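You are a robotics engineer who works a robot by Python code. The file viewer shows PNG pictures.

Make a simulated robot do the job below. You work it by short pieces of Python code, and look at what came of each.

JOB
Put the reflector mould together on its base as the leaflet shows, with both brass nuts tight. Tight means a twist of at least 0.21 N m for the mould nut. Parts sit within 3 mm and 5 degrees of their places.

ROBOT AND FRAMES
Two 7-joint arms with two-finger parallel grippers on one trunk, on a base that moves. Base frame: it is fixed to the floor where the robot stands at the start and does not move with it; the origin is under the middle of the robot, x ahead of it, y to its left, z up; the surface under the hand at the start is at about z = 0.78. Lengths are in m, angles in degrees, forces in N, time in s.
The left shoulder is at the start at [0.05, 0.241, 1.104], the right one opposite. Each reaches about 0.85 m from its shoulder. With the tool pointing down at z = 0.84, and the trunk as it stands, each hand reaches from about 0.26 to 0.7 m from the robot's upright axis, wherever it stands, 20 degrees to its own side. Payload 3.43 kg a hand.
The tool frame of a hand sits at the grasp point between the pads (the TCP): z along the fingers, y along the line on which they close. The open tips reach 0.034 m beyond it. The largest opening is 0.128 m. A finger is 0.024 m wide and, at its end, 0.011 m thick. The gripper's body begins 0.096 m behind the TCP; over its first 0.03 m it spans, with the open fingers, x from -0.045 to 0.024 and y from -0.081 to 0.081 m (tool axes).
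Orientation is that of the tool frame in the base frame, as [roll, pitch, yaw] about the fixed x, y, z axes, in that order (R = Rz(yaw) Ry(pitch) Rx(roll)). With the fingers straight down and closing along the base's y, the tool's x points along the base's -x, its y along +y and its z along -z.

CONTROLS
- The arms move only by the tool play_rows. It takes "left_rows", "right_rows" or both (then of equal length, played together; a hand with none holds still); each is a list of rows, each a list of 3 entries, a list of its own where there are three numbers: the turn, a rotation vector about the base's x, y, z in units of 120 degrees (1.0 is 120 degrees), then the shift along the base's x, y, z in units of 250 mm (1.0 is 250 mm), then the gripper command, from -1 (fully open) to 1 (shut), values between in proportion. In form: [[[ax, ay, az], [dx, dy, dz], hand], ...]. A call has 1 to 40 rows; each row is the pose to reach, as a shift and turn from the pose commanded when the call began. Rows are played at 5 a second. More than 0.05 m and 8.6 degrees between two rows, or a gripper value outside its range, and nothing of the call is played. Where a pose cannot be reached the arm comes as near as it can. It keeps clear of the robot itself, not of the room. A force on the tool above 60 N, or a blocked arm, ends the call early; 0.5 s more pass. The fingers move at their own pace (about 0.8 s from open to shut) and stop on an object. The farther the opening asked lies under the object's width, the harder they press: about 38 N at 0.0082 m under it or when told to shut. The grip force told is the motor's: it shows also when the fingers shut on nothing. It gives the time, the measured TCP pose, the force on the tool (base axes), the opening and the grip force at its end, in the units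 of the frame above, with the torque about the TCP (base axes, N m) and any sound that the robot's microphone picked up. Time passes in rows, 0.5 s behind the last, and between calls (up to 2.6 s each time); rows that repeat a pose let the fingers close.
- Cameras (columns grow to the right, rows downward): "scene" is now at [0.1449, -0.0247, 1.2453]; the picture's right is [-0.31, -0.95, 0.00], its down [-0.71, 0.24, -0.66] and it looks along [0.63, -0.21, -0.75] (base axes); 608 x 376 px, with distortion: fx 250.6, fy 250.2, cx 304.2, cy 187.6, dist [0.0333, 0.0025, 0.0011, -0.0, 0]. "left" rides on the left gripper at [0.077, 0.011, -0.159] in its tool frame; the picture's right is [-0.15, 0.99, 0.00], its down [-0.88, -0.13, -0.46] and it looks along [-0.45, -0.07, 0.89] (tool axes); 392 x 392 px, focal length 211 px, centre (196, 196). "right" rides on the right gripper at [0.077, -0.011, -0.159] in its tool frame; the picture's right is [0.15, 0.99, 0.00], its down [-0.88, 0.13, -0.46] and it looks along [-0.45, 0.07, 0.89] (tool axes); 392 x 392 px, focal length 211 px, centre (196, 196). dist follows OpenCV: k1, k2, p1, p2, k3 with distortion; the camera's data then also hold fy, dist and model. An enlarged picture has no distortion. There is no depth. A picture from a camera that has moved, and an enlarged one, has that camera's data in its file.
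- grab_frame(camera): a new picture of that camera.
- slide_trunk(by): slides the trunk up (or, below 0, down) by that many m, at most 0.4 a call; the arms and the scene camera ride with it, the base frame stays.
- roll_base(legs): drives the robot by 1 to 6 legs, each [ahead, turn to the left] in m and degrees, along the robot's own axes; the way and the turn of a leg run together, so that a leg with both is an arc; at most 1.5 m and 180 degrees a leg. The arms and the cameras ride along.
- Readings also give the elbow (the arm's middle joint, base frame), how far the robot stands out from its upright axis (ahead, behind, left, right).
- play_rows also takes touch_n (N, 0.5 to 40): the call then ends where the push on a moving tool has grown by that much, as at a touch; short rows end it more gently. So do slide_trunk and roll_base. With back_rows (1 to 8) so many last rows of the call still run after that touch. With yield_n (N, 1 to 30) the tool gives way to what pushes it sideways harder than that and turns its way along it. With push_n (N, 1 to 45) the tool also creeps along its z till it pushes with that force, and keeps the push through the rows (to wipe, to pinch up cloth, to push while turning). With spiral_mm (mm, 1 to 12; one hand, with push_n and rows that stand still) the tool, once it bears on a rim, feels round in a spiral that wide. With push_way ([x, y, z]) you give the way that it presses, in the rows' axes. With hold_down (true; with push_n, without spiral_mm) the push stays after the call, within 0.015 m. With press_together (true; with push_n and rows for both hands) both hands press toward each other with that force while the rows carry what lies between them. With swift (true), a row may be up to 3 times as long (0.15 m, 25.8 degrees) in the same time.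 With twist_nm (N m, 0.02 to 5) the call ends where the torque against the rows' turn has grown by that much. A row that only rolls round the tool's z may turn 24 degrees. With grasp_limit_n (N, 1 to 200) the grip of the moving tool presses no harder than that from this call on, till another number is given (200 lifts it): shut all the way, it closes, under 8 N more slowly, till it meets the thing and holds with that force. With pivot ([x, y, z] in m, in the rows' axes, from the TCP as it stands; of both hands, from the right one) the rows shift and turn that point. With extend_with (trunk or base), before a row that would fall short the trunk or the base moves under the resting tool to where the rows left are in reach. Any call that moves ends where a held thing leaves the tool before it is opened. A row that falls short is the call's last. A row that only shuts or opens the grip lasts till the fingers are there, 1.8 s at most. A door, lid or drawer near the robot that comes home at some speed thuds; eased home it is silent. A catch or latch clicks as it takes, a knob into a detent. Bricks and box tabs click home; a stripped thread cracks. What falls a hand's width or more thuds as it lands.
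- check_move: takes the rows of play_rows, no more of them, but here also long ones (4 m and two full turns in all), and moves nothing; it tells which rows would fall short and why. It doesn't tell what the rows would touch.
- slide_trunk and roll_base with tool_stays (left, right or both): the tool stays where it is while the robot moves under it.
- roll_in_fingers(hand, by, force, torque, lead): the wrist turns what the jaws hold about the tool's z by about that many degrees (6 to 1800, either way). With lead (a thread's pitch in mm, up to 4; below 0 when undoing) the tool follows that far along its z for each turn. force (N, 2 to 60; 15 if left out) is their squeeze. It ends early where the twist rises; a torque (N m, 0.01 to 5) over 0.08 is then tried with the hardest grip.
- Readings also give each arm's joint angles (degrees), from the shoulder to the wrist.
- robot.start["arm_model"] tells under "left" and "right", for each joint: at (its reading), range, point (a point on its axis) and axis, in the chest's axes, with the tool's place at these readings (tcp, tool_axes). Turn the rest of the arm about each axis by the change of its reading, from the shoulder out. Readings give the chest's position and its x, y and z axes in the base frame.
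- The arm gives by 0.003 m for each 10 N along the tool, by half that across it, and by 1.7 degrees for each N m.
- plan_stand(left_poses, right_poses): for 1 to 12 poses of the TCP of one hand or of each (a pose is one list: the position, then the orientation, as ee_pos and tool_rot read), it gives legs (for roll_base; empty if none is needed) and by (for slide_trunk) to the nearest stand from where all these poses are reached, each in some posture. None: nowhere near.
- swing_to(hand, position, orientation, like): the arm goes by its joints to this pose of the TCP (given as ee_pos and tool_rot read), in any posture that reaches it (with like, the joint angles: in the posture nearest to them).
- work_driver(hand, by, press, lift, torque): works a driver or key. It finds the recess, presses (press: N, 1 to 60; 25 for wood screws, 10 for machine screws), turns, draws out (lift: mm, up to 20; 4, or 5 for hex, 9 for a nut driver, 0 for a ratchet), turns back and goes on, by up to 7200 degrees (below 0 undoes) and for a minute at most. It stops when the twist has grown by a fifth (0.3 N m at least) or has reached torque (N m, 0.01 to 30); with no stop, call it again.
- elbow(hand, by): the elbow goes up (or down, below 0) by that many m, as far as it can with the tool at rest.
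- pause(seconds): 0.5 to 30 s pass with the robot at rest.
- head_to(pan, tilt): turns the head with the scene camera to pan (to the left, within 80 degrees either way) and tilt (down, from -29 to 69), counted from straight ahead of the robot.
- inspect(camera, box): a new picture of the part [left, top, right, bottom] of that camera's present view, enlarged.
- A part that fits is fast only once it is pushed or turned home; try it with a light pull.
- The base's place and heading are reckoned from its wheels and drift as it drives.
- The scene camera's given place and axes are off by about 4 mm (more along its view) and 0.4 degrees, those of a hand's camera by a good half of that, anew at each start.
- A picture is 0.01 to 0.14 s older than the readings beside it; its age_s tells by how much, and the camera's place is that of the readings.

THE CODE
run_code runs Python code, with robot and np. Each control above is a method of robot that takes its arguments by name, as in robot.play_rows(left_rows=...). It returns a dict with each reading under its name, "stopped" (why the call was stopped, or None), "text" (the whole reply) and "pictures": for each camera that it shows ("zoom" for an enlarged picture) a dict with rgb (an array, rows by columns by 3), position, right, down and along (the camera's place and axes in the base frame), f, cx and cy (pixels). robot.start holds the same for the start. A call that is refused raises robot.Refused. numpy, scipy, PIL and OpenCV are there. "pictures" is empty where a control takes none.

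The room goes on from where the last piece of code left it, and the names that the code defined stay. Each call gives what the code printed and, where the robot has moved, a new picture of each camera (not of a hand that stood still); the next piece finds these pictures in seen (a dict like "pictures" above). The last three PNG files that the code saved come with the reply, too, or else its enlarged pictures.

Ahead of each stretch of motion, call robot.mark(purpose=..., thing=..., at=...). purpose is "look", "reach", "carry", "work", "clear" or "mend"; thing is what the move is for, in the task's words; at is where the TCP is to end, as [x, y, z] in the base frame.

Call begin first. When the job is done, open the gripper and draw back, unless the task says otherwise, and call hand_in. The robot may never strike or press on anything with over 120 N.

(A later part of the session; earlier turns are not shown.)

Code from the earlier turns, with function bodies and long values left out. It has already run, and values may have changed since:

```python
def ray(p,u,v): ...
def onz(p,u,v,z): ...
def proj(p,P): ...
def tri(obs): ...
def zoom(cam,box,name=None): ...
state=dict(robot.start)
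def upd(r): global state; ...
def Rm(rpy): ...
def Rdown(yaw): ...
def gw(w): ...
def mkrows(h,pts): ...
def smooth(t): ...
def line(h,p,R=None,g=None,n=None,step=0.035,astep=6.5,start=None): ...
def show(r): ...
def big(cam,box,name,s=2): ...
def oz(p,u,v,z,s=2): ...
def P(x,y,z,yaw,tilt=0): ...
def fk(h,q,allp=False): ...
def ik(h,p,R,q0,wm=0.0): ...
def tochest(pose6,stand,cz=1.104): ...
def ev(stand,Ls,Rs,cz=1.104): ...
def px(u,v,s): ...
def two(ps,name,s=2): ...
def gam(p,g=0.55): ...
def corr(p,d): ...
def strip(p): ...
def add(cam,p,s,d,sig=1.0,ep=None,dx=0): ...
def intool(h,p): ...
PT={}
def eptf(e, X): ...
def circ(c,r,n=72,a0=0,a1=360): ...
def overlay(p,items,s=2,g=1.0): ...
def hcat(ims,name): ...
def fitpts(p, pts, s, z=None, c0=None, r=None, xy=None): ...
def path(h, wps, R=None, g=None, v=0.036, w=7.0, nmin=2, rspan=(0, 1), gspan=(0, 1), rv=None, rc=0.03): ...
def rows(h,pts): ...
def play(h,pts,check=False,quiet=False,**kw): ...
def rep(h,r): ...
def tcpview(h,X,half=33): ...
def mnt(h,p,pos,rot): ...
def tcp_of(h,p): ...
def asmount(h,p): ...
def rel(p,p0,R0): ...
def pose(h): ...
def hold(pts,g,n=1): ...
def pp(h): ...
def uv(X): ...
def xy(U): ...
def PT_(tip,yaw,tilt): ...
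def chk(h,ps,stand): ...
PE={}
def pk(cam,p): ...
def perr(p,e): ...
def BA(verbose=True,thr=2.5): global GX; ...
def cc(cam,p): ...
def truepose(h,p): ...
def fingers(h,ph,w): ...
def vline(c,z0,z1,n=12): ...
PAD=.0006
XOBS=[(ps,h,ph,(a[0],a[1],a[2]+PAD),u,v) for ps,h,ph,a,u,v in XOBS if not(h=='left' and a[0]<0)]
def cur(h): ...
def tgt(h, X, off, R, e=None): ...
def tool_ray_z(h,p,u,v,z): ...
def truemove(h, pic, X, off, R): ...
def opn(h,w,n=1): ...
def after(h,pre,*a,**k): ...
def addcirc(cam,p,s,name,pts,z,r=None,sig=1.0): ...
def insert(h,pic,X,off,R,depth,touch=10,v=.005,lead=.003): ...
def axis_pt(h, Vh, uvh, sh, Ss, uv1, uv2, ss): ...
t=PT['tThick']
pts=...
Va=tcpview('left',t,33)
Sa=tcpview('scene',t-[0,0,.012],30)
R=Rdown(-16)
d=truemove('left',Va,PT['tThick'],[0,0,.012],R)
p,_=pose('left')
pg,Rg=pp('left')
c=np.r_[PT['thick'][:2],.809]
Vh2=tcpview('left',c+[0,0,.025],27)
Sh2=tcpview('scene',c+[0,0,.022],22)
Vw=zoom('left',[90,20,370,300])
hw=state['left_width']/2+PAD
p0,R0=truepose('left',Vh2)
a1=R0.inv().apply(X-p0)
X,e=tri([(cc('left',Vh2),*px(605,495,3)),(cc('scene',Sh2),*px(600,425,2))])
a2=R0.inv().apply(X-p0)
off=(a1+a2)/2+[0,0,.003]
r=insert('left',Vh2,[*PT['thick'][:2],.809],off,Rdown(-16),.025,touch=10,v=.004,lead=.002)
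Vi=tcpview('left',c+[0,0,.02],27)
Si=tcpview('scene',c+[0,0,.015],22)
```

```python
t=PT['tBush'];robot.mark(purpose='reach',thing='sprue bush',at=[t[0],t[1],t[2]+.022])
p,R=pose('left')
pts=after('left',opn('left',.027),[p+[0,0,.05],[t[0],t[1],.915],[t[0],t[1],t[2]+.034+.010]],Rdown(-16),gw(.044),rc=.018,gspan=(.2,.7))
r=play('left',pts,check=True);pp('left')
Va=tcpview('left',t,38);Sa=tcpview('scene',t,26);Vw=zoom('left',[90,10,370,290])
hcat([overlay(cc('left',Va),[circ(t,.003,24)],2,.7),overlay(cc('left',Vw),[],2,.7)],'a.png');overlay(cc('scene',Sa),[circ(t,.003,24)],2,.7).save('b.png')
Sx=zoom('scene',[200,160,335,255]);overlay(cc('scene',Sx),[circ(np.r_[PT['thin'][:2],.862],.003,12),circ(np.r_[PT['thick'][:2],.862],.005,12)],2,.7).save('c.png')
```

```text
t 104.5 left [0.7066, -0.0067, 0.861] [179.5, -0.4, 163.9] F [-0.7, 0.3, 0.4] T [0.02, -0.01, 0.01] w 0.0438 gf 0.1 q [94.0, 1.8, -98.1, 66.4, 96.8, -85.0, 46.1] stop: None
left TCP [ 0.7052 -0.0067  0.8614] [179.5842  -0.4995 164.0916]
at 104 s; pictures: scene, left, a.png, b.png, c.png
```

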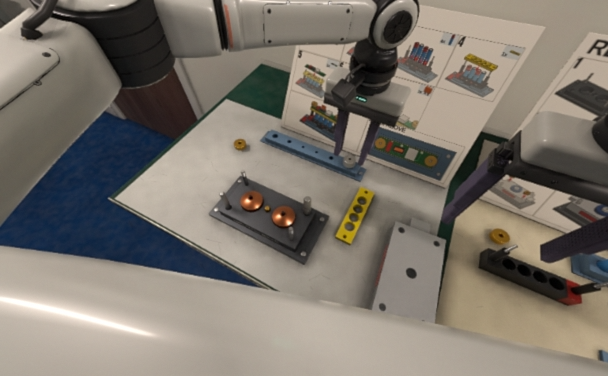

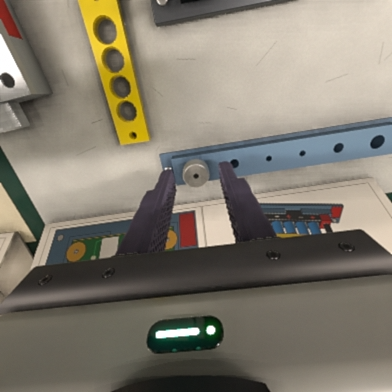

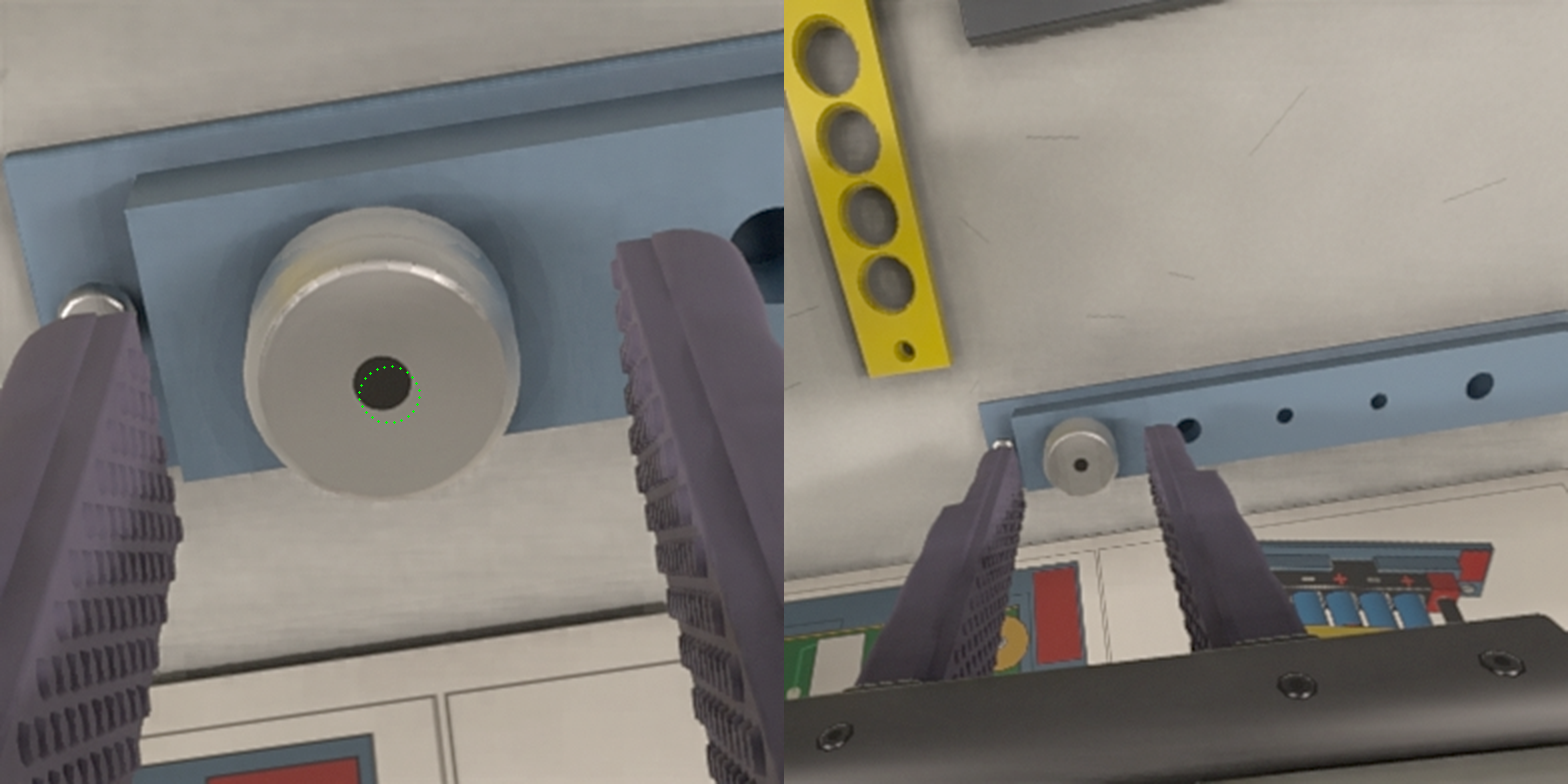

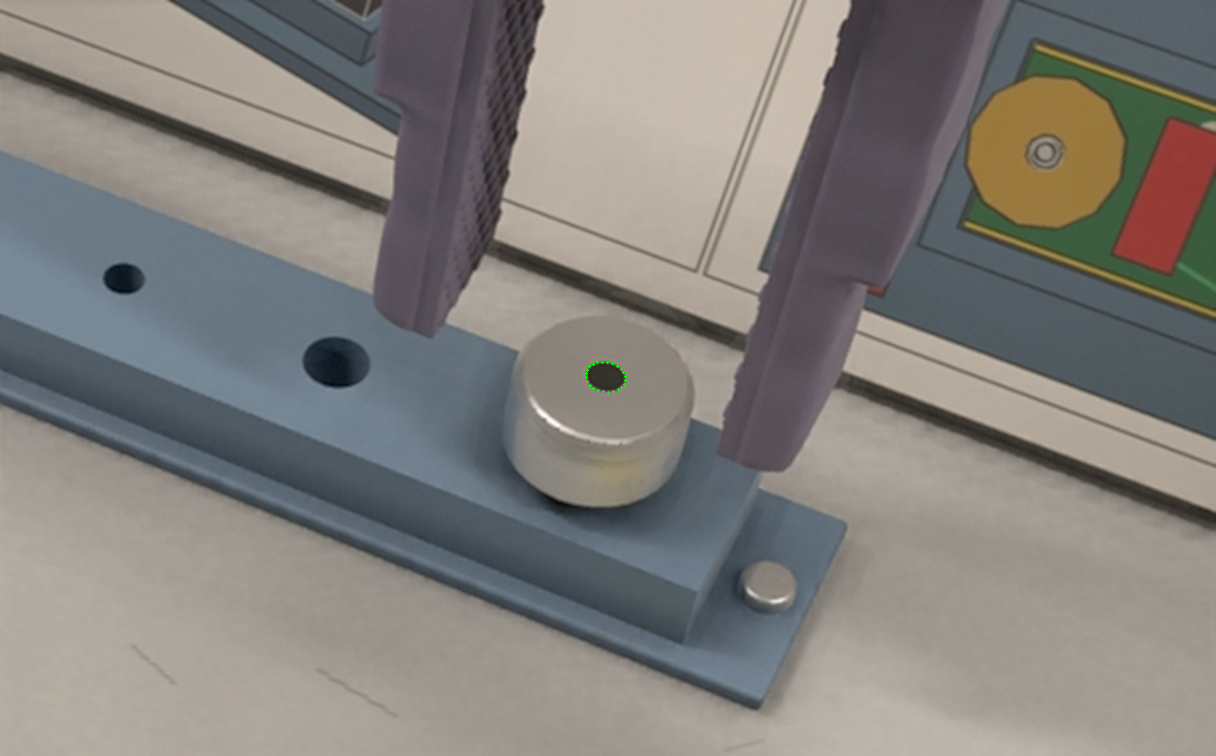

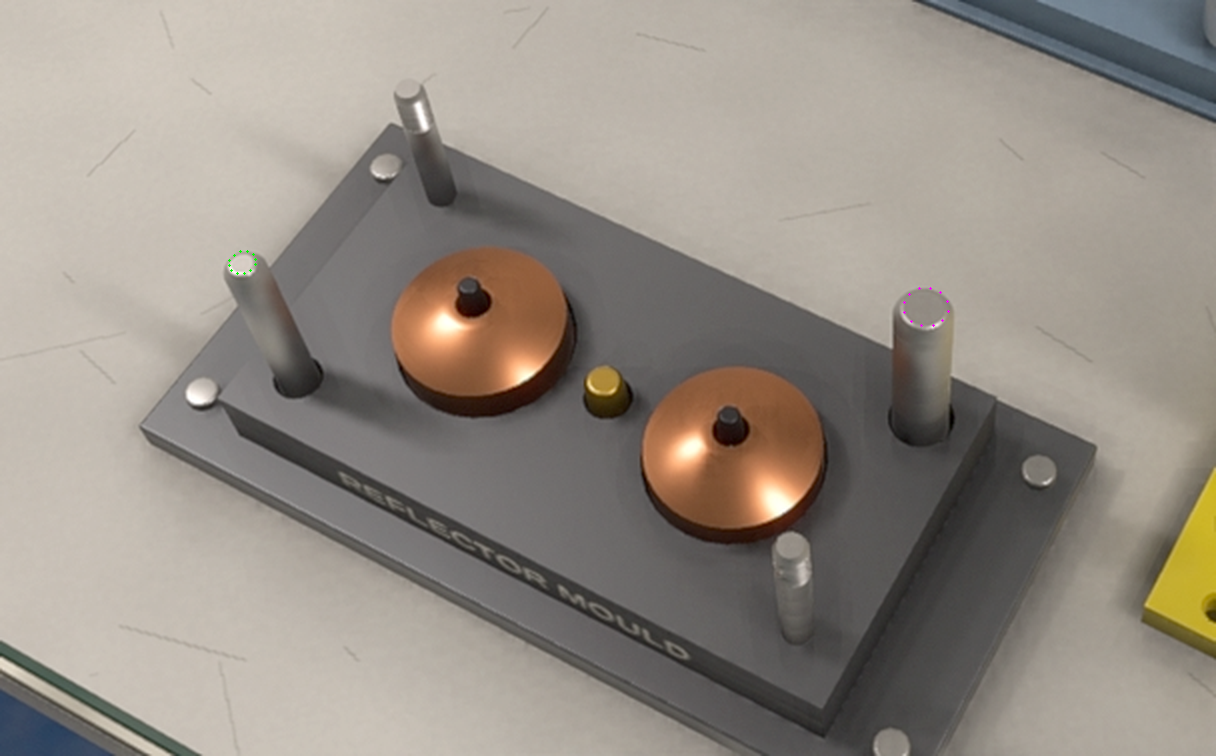

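```python
add('left',Va,2,dict(tBush=(382,383)))
add('left',Vw,2,dict(hB2=(1285,416),hB1=(1379,401),hTn=(1479,385),yF=(904,350),y1=(825,55)),.5,dx=784)
add('scene',Sa,2,dict(tBush=(605,377),hBr=(337,362),hB2=(124,278),rkR=(768,584)))
add('scene',Sx,2,dict(gThin=(241,263),gThick=(925,306),sBL=(409,89),sFR=(791,545),scFL=(201,391),scBL=(385,165),scBR=(1039,469),scFR=(891,744)))
BA(False);t=PT['tBush'];print(t,PT['gThin'],PE[pk('left',Va)][:3]*1000)
q=cc('left',Va);print('radius',np.linalg.norm(onz(q,*px(244,375,2),t[2]-.002)-onz(q,*px(520,365,2),t[2]-.002))/2)
print('head bottom',fitpts(cc('scene',Sa),[(600,507),(530,485),(660,487)],2,c0=[0,0,.803],xy=t[:2],r=.0138))
R=Rdown(-16);d=truemove('left',Va,t,[0,0,.0225],R);p,_=pose('left');print(d)
r=play('left',hold(path('left',[p+d*[1,1,.4],p+d],R,v=.012,rc=.004),1.0,1));pg,Rg=pp('left')
assert 0.022<r['left_width']<0.032
robot.mark(purpose='carry',thing='sprue bush',at=[.64,.36,.94])
r=play('left',path('left',[pg+[0,0,.09],[.71,.22,.94],[.64,.36,.94]],R,rc=.04,v=.034),check=True);p1,R1=pp('left')
Vh=tcpview('left',p1+[0,0,-.03],33);Sh=tcpview('scene',p1+[0,0,-.035],22);two([gam(Vh,.7),gam(Sh,.7)],'a.png')
```

```text
[ 0.7084 -0.008   0.8181] [0.5407 0.2104 0.8601] [ 1.3746  0.138  -0.1958]
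radius 0.013865319208446457
head bottom (array([ 0.7084, -0.008 ,  0.8033]), 0.0138, np.float64(0.00010698005458083422))
[ 0.0017 -0.0015 -0.0207]
t 106.4 left [0.7093, -0.0105, 0.8406] [-179.7, 0.0, 164.1] F [0.6, 1.4, -0.5] T [0.08, -0.01, -0.01] w 0.0268 gf 38.7 q [91.6, 1.6, -98.6, 65.5, 95.2, -82.7, 45.6] stop: None
left TCP [ 0.7103 -0.0084  0.8408] [-179.8482    0.0075  164.0429]
t 110.2 left [0.6396, 0.3598, 0.9411] [180.0, -0.1, 163.9] F [-0.8, 0.7, -0.3] T [-0.02, 0.0, 0.01] w 0.0268 gf 37.8 q [103.0, 63.0, -93.8, 100.4, 97.2, -96.6, 19.7] stop: None
left TCP [0.6391 0.3597 0.9413] [-180.       -0.0099  164.0126]
at 110 s; pictures: scene, left, a.png
```

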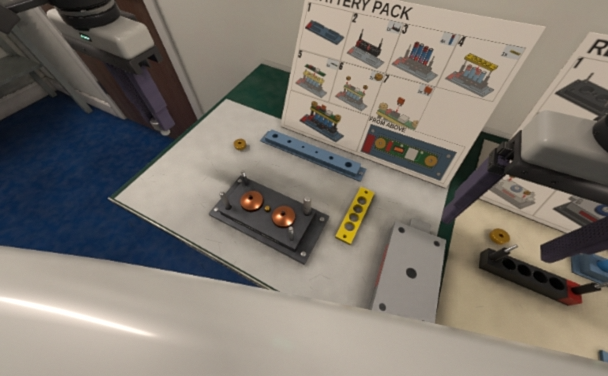

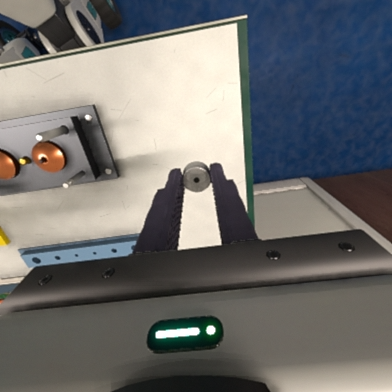

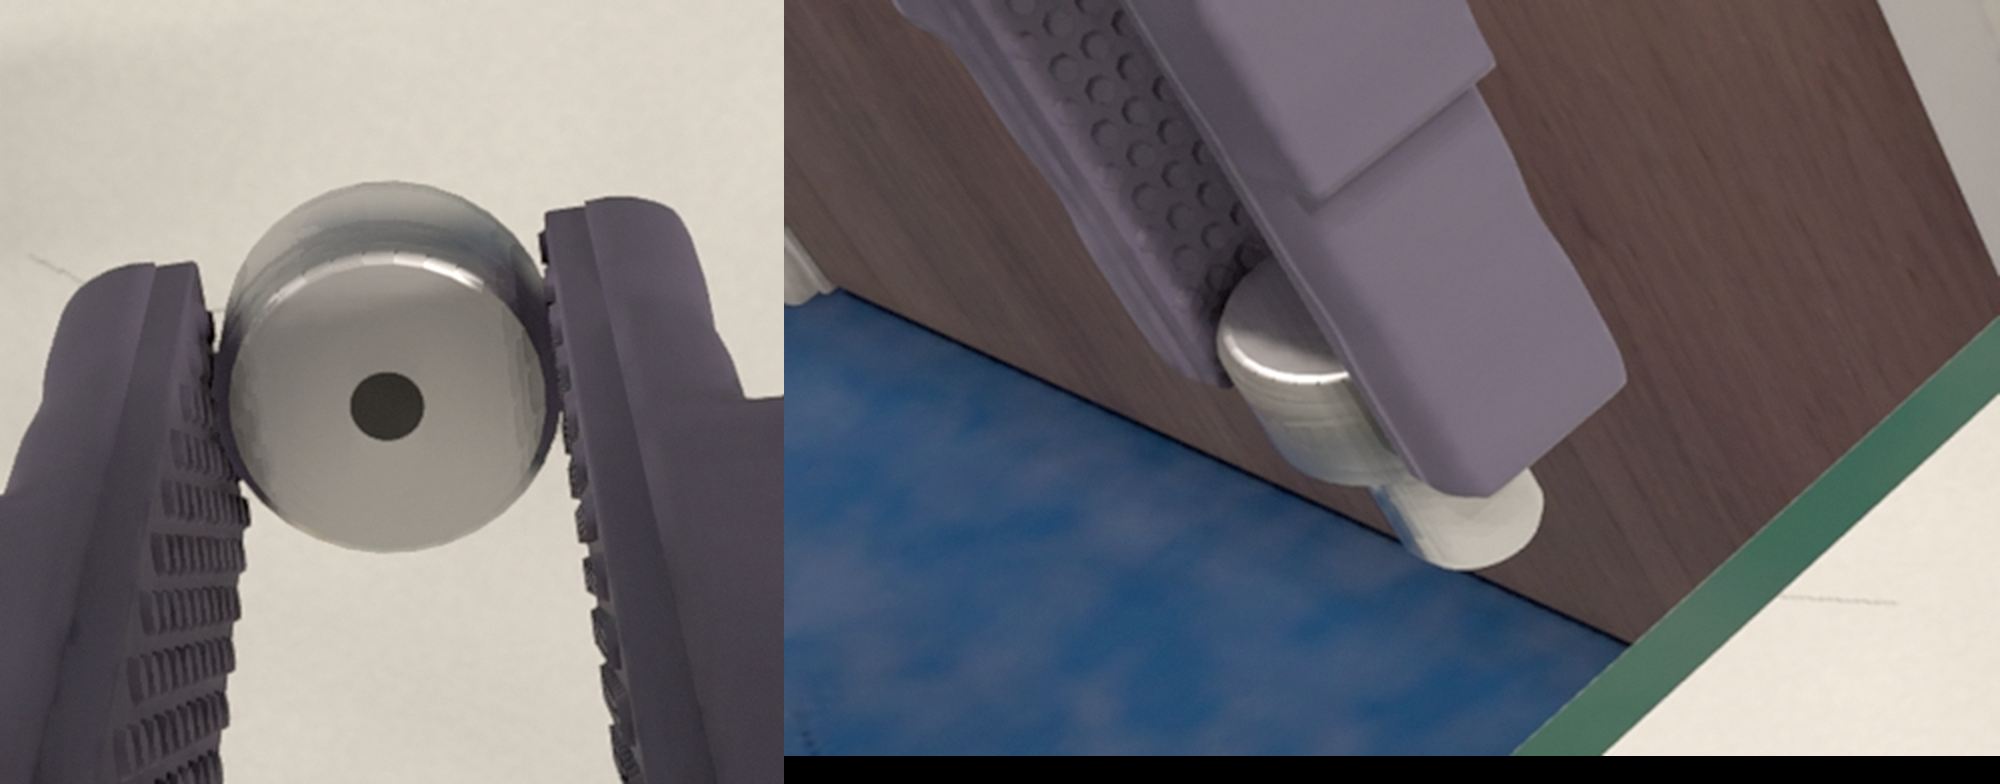

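```python
Ur=zoom('right',[175,15,350,190]);two([Ur],'a.png',3)
Nr=zoom('right',[100,130,190,220]);Gl=zoom('left',[0,95,115,210]);two([gam(Nr,.7),gam(Gl,.7)],'b.png')
Us=big('scene',[365,205,545,325],'c.png')
```

```text
at 110 s; pictures: a.png, b.png, c.png
```

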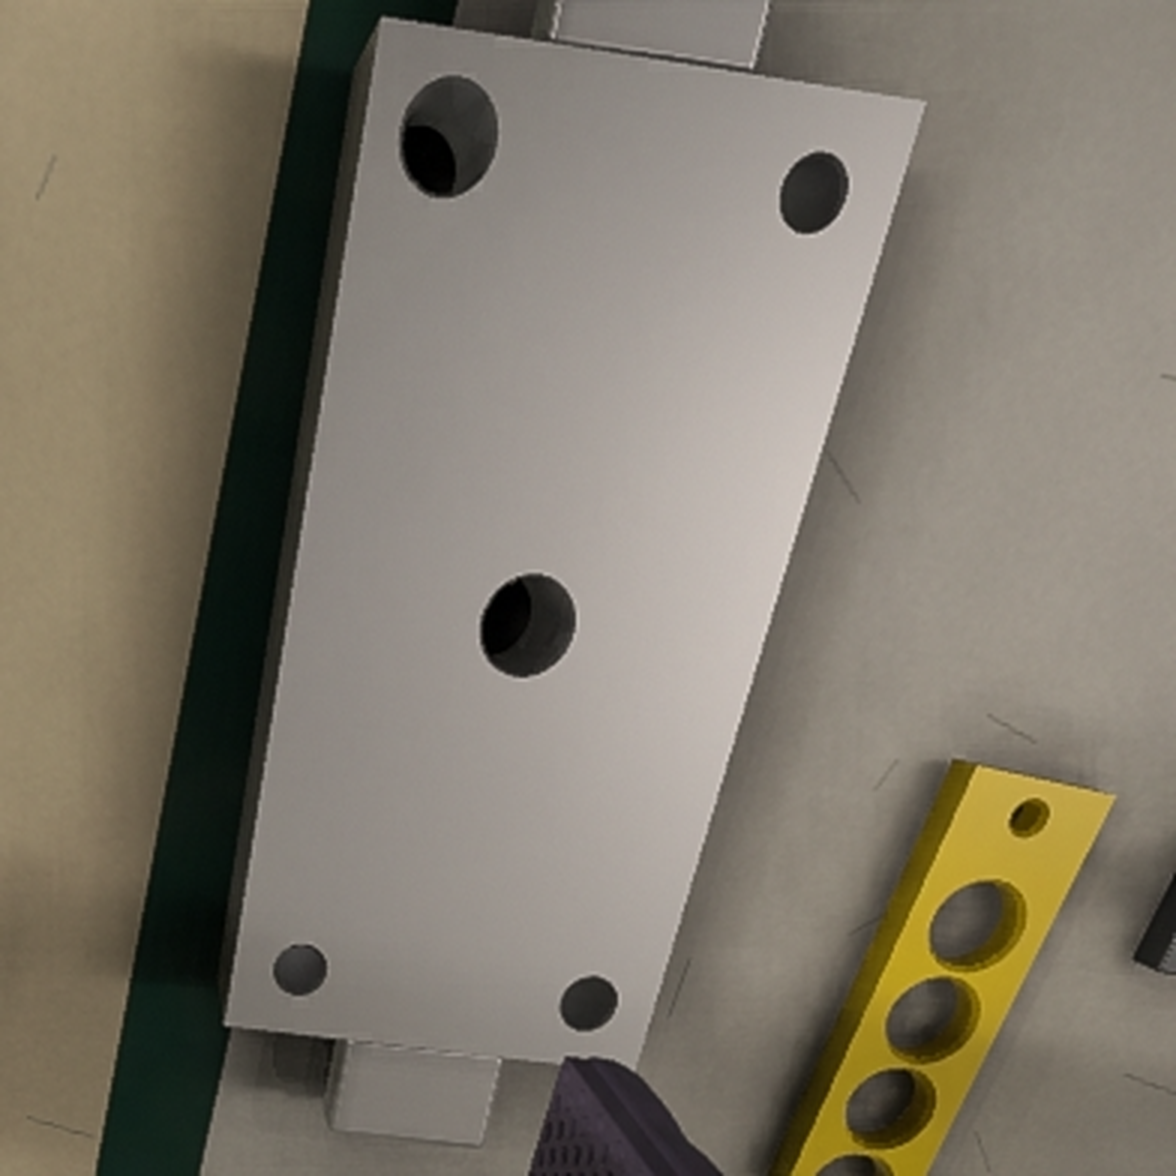

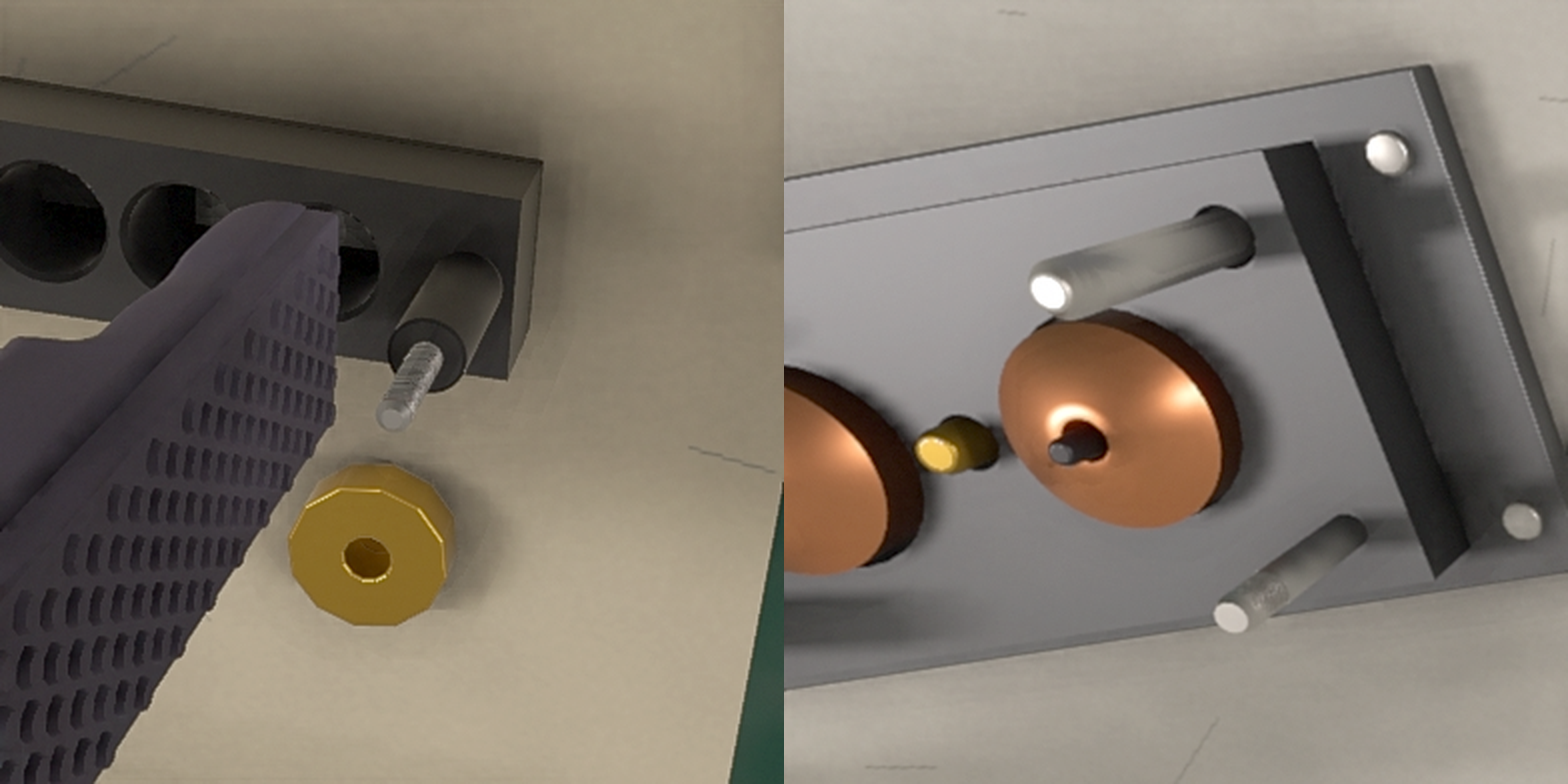

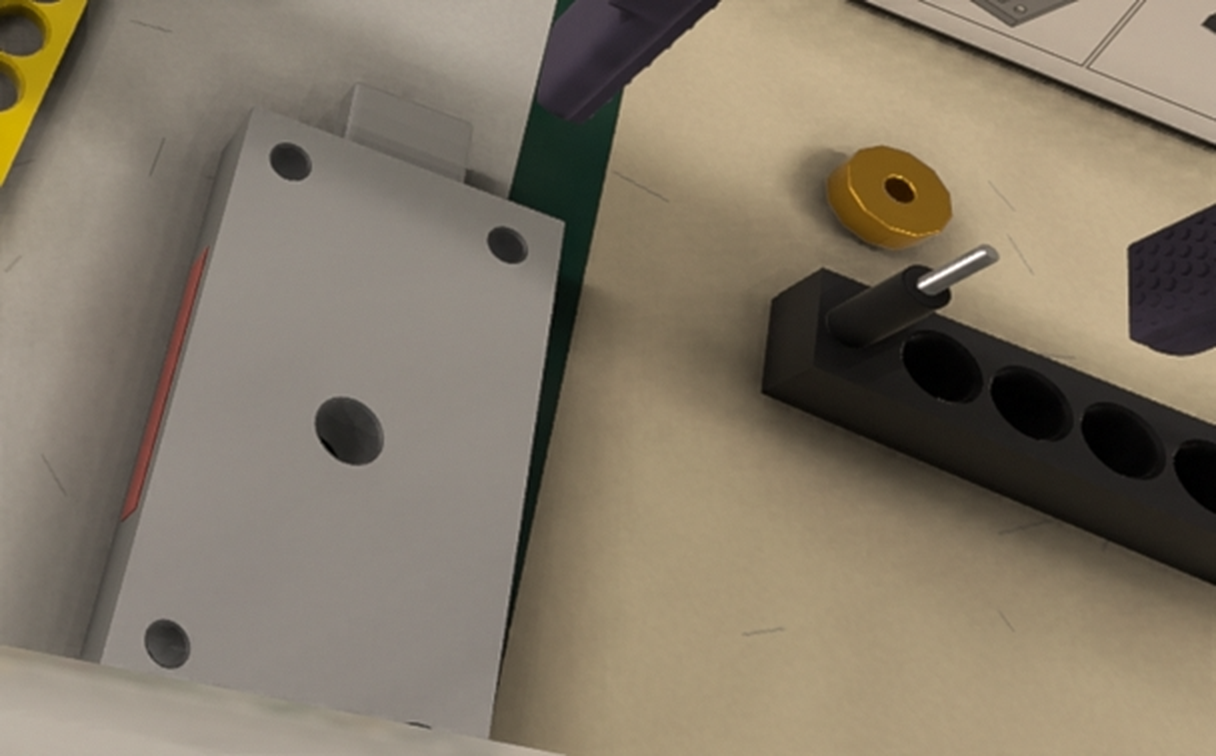

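```python
add('right',Ur,3,dict(Ubig=(449,137),Unl=(814,193),Ucen=(528,625),Ufr=(300,969),Ufl=(589,1002),yN=(1029,818),y1=(978,925)),.6)
add('right',Nr,2,dict(nM=(367,559),post=(393,417)))
add('left',Gl,2,dict(gThin=(1049,293),sBL=(1231,617),scFL=(1386,154),scBL=(1521,520),brTop=(936,455),bkL=(1060,452)),dx=784)
add('scene',Sx,2,dict(brTop=(603,380),bkL=(470,287)))
add('scene',Us,2,dict(Ufl=(291,161),Ufr=(507,245),Ucen=(349,431),Unl=(167,643),nM=(899,188),post=(991,252)),.8)
BA()
for n in('Ubig','Unl','Ucen','Ufr','Ufl','nM','post','gThin','brTop','bkL','thin','thick','sBL','sFR'): print(n,PT[n])
def kabsch2(A,B):
    A=np.array(A)[:,:2];B=np.array(B)[:,:2];a=A-A.mean(0);b=B-B.mean(0)
    th=np.arctan2((a[:,0]*b[:,1]-a[:,1]*b[:,0]).sum(),(a*b).sum());Rr=np.array([[np.cos(th),-np.sin(th)],[np.sin(th),np.cos(th)]])
    return np.degrees(th),A.mean(0),B.mean(0),b-a@Rr.T
print(kabsch2([PT[n] for n in('Ubig','Unl','Ufl','Ufr')],[PT[n] for n in('thick','sFR','thin','sBL')]))
ax=(PT['Ufl']+PT['Ufr']-PT['Ubig']-PT['Unl'])/2;yawU=np.degrees(np.arctan2(ax[1],ax[0]));print('yawU',yawU,np.linalg.norm(ax))
ax=(PT['thin']+PT['sBL']-PT['thick']-PT['sFR'])/2;yawB=np.degrees(np.arctan2(ax[1],ax[0]));print('yawB',yawB,np.linalg.norm(ax[:2]))
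q=cc('right',Ur);zt=PT['Ucen'][2];C=[onz(q,*px(*u_,3),zt) for u_ in[(382,17),(926,102),(225,1025)]];print('width',np.linalg.norm(C[0]-C[1]),'length',np.linalg.norm(C[0]-C[2]))
print('hole r',[np.linalg.norm(onz(q,*px(*a_,3),zt)-onz(q,*px(*b_,3),zt))/2 for a_,b_ in[((400,145),(498,130)),((780,200),(848,187)),((480,630),(576,620)),((274,969),(327,969)),((560,1003),(617,1001))]])
```

```text
left [-0.1361  0.1598  0.2799] [ 0.1087 -0.0394 -0.0419]
right [-1.5418  0.6514  7.7326] [-0.0581 -0.2375 -0.2038]
scene [ 1.4455  0.6316 -6.0711] [-0.2202  0.2949 -0.398 ]
rms 0.47003789078818725 [ 0.0116  0.034   0.0224 -0.1039  0.0295  0.0538]
   ('left', 'tThick', 1) [-0.0035  4.2221]
Ubig [ 0.4105 -0.1513  0.8128]
Unl [ 0.4236 -0.0909  0.8128]
Ucen [ 0.4861 -0.136   0.813 ]
Ufr [ 0.5491 -0.1813  0.8126]
Ufl [ 0.5619 -0.1207  0.813 ]
nM [ 0.6017 -0.3071  0.7954]
post [ 0.5474 -0.2762  0.8642]
gThin [0.5405 0.2102 0.8605]
brTop [0.551  0.1338 0.8181]
bkL [0.5615 0.1687 0.8321]
thin [0.5406 0.2102 0.8093]
thick [0.5622 0.0572 0.8096]
sBL [0.6    0.1937 0.8545]
sFR [0.5027 0.0737 0.8553]
(np.float64(86.66379439597459), array([ 0.4863, -0.1361]), array([0.5514, 0.1337]), array([[-0.    ,  0.0001],
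       [ 0.0001, -0.    ],
       [ 0.0001,  0.0001],
       [-0.0002, -0.0001]]))
yawU -12.189189245018392 0.14168852444079202
yawB 74.49427258800448 0.14162236602285783
width 0.08975499871760298 length 0.169531139250613
hole r [np.float64(0.00798692109550214), np.float64(0.005529372170156762), np.float64(0.008943463924919888), np.float64(0.005546295713452538), np.float64(0.006004119672292806)]
at 110 s; pictures: none, as the robot has not moved
```

```python
Uc=np.mean([PT[n] for n in('Ubig','Unl','Ufl','Ufr')],0);R=Rdown(yawU)
robot.mark(purpose='reach',thing='upper half',at=[Uc[0],Uc[1],.825])
d=truemove('right',Ur,Uc,[0,0,.044],R);p,_=pose('right')
r=play('right',path('right',[p+d+[0,0,.03],p+d],R,gw(.114),rc=.025),check=True);p1,R1=pp('right')
Uw=zoom('right',[75,5,315,245]);q=cc('right',Uw)
overlay(q,[circ(PT[n],rr,24) for n,rr in(('Ubig',.008),('Unl',.0055),('Ucen',.009),('Ufr',.0055),('Ufl',.006))],3,.8).save('a.png')
```

```text
t 111.8 right [0.4851, -0.1342, 0.8557] [179.9, 0.1, 167.9] F [-0.4, 0.4, 0.2] T [-0.01, 0.01, 0.02] w 0.1143 gf 0.1 q [81.9, 45.6, -85.5, 139.3, -94.8, 93.3, -72.6] stop: None
right TCP [ 0.4863 -0.1354  0.8557] [179.7468   0.0854 167.8082]
at 112 s; pictures: scene, right, a.png
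```

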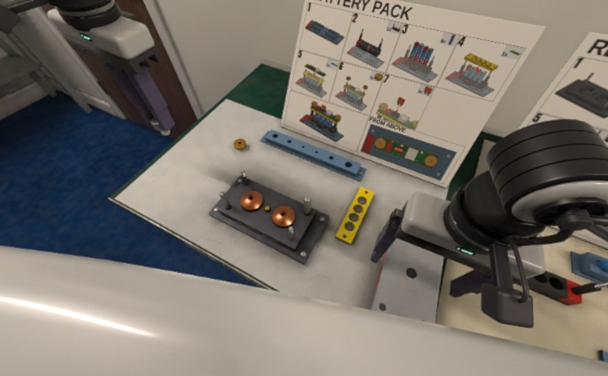

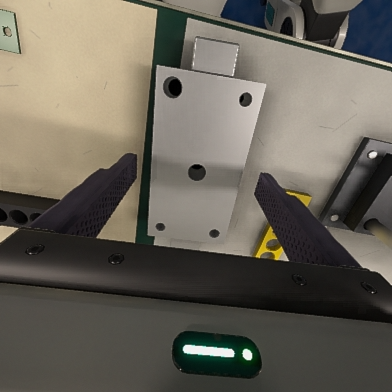

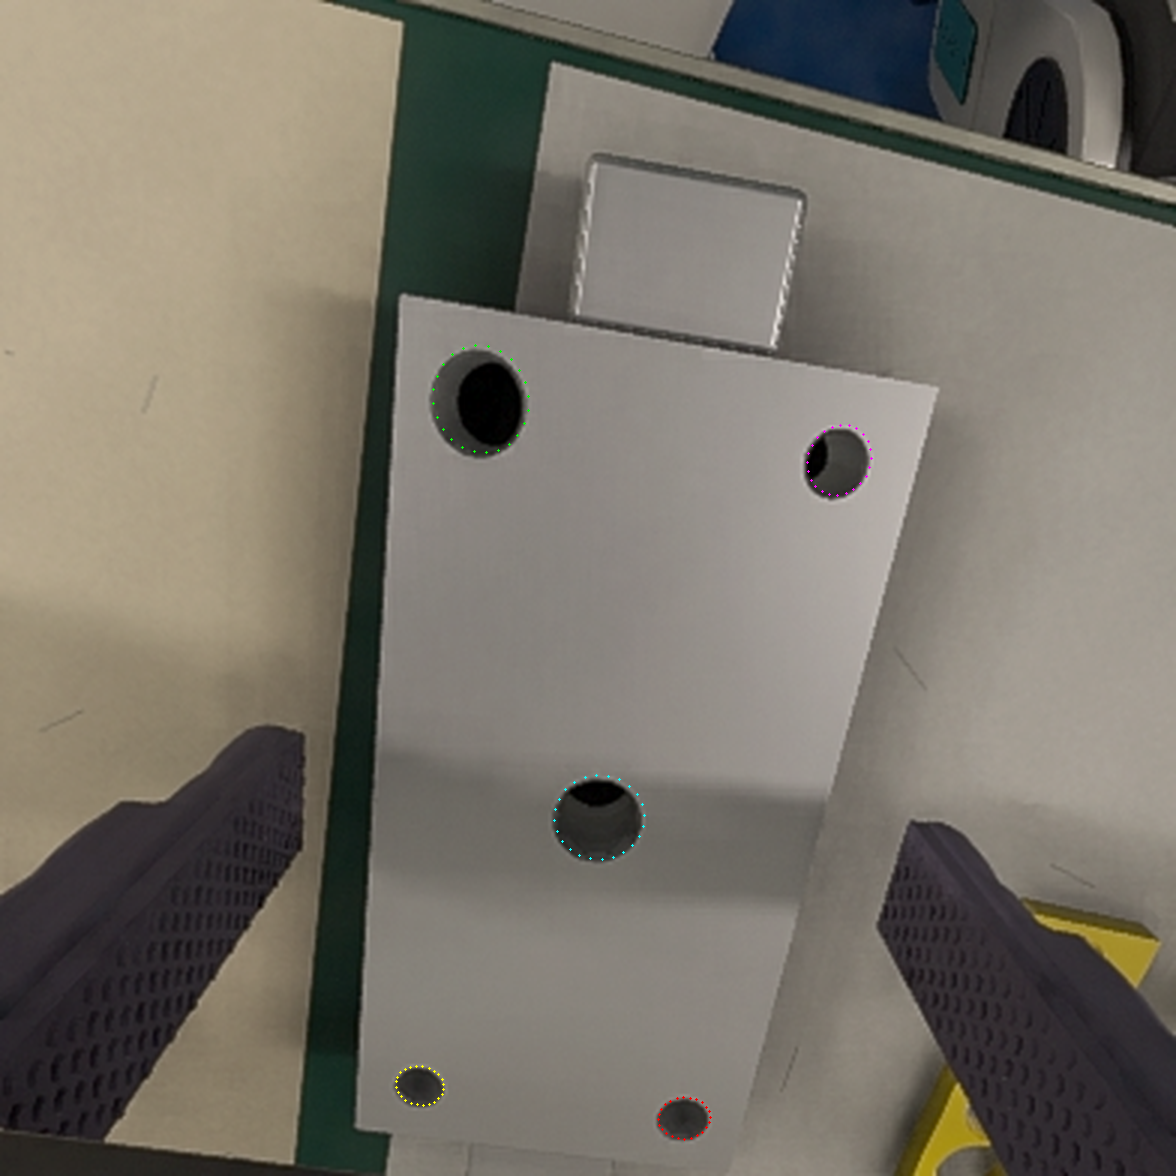

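```python
add('right',Uw,3,dict(Ubig=(478,403),Unl=(837,463),Ucen=(598,820),Ufr=(420,1085),Ufl=(683,1118)),.6)
BA(False);Uc=np.mean([PT[n] for n in('Ubig','Unl','Ufl','Ufr')],0)
d=truemove('right',Uw,Uc,[0,0,.010],R);p,_=pose('right');print(d)
r=play('right',hold(path('right',[p+d*[1,1,.3],p+d],R,v=.014,rc=.004),1.0,1));pg,Rg=pp('right')
assert .084<r['right_width']<.094
Ug=zoom('right',[75,20,315,260])
robot.mark(purpose='carry',thing='upper half',at=[.5514,.1337,.853])
pts=path('right',[pg+[0,0,.022]],v=.006)
r=play('right',pts);p1,R1=pp('right')
Uh=zoom('right',[75,20,315,260]);two([Ug,Uh],'a.png')
```

```text
[ 0.0003 -0.001  -0.0333]
t 114.0 right [0.4868, -0.1358, 0.8214] [-179.9, 0.3, 167.7] F [0.4, 1.8, 0.3] T [-0.23, 0.17, 0.12] w 0.0898 gf 37.9 q [77.7, 45.6, -89.4, 138.4, -102.1, 91.2, -73.3] stop: None
right TCP [ 0.4862 -0.1373  0.8219] [-179.8548    0.2663  167.7363]
t 115.4 right [0.4853, -0.1363, 0.8453] [-179.8, 0.2, 167.7] F [0.3, -0.4, -10.3] T [-0.01, 0.02, -0.01] w 0.0898 gf 37.8 q [81.7, 45.7, -87.5, 139.2, -96.5, 92.4, -72.7] stop: None
right TCP [ 0.487  -0.137   0.8456] [-179.7641    0.2841  167.7877]
at 115 s; pictures: scene, right, a.png
```

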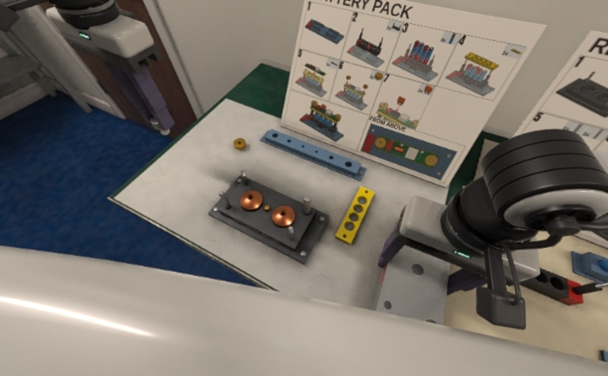

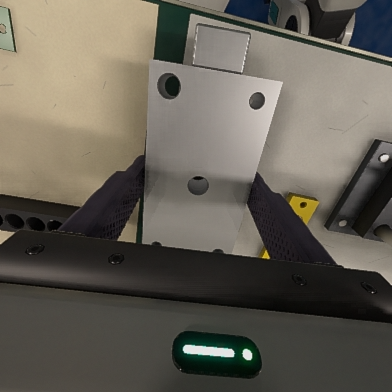

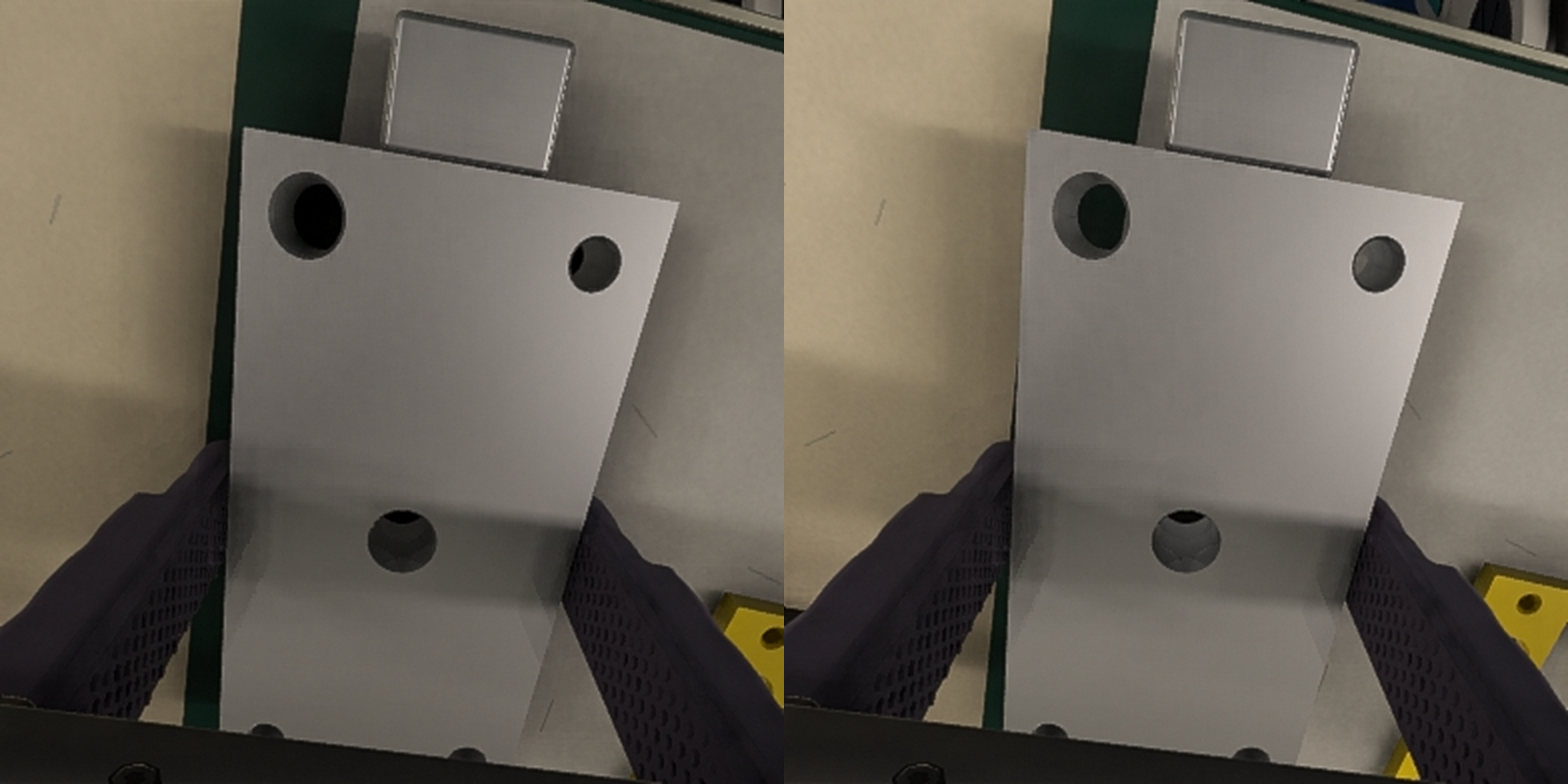

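```python
Bc=np.mean([PT[n][:2] for n in('thick','sFR','thin','sBL')],0);RB=Rdown(yawB)
pts=path('right',[[p1[0]+.003,p1[1]+.005,.935],[Bc[0],Bc[1],.935],[Bc[0],Bc[1],.909]],RB,rc=.035,v=.028,w=5.5,rspan=(.12,.88))
r=play('right',pts,check=True);p1,R1=pp('right')
Uw=zoom('right',[75,20,315,260]);two([gam(Uw,.8)],'a.png',3)
Gl=zoom('left',[0,90,125,215]);two([gam(Gl,.7)],'b.png',3)
Sx=zoom('scene',[185,140,345,265]);two([gam(Sx,.7)],'c.png',2)
```

```text
t 121.1 right [0.5527, 0.134, 0.9086] [179.9, -0.3, -105.3] F [0.3, 0.3, -11.4] T [0.04, -0.01, 0.01] w 0.0898 gf 38.1 q [90.8, -7.9, -83.4, 85.3, -89.5, 96.8, -159.6] stop: None
right TCP [0.5516 0.1349 0.9081] [ 179.9044   -0.3024 -105.3091]
at 121 s; pictures: scene, right, a.png, b.png, c.png
```

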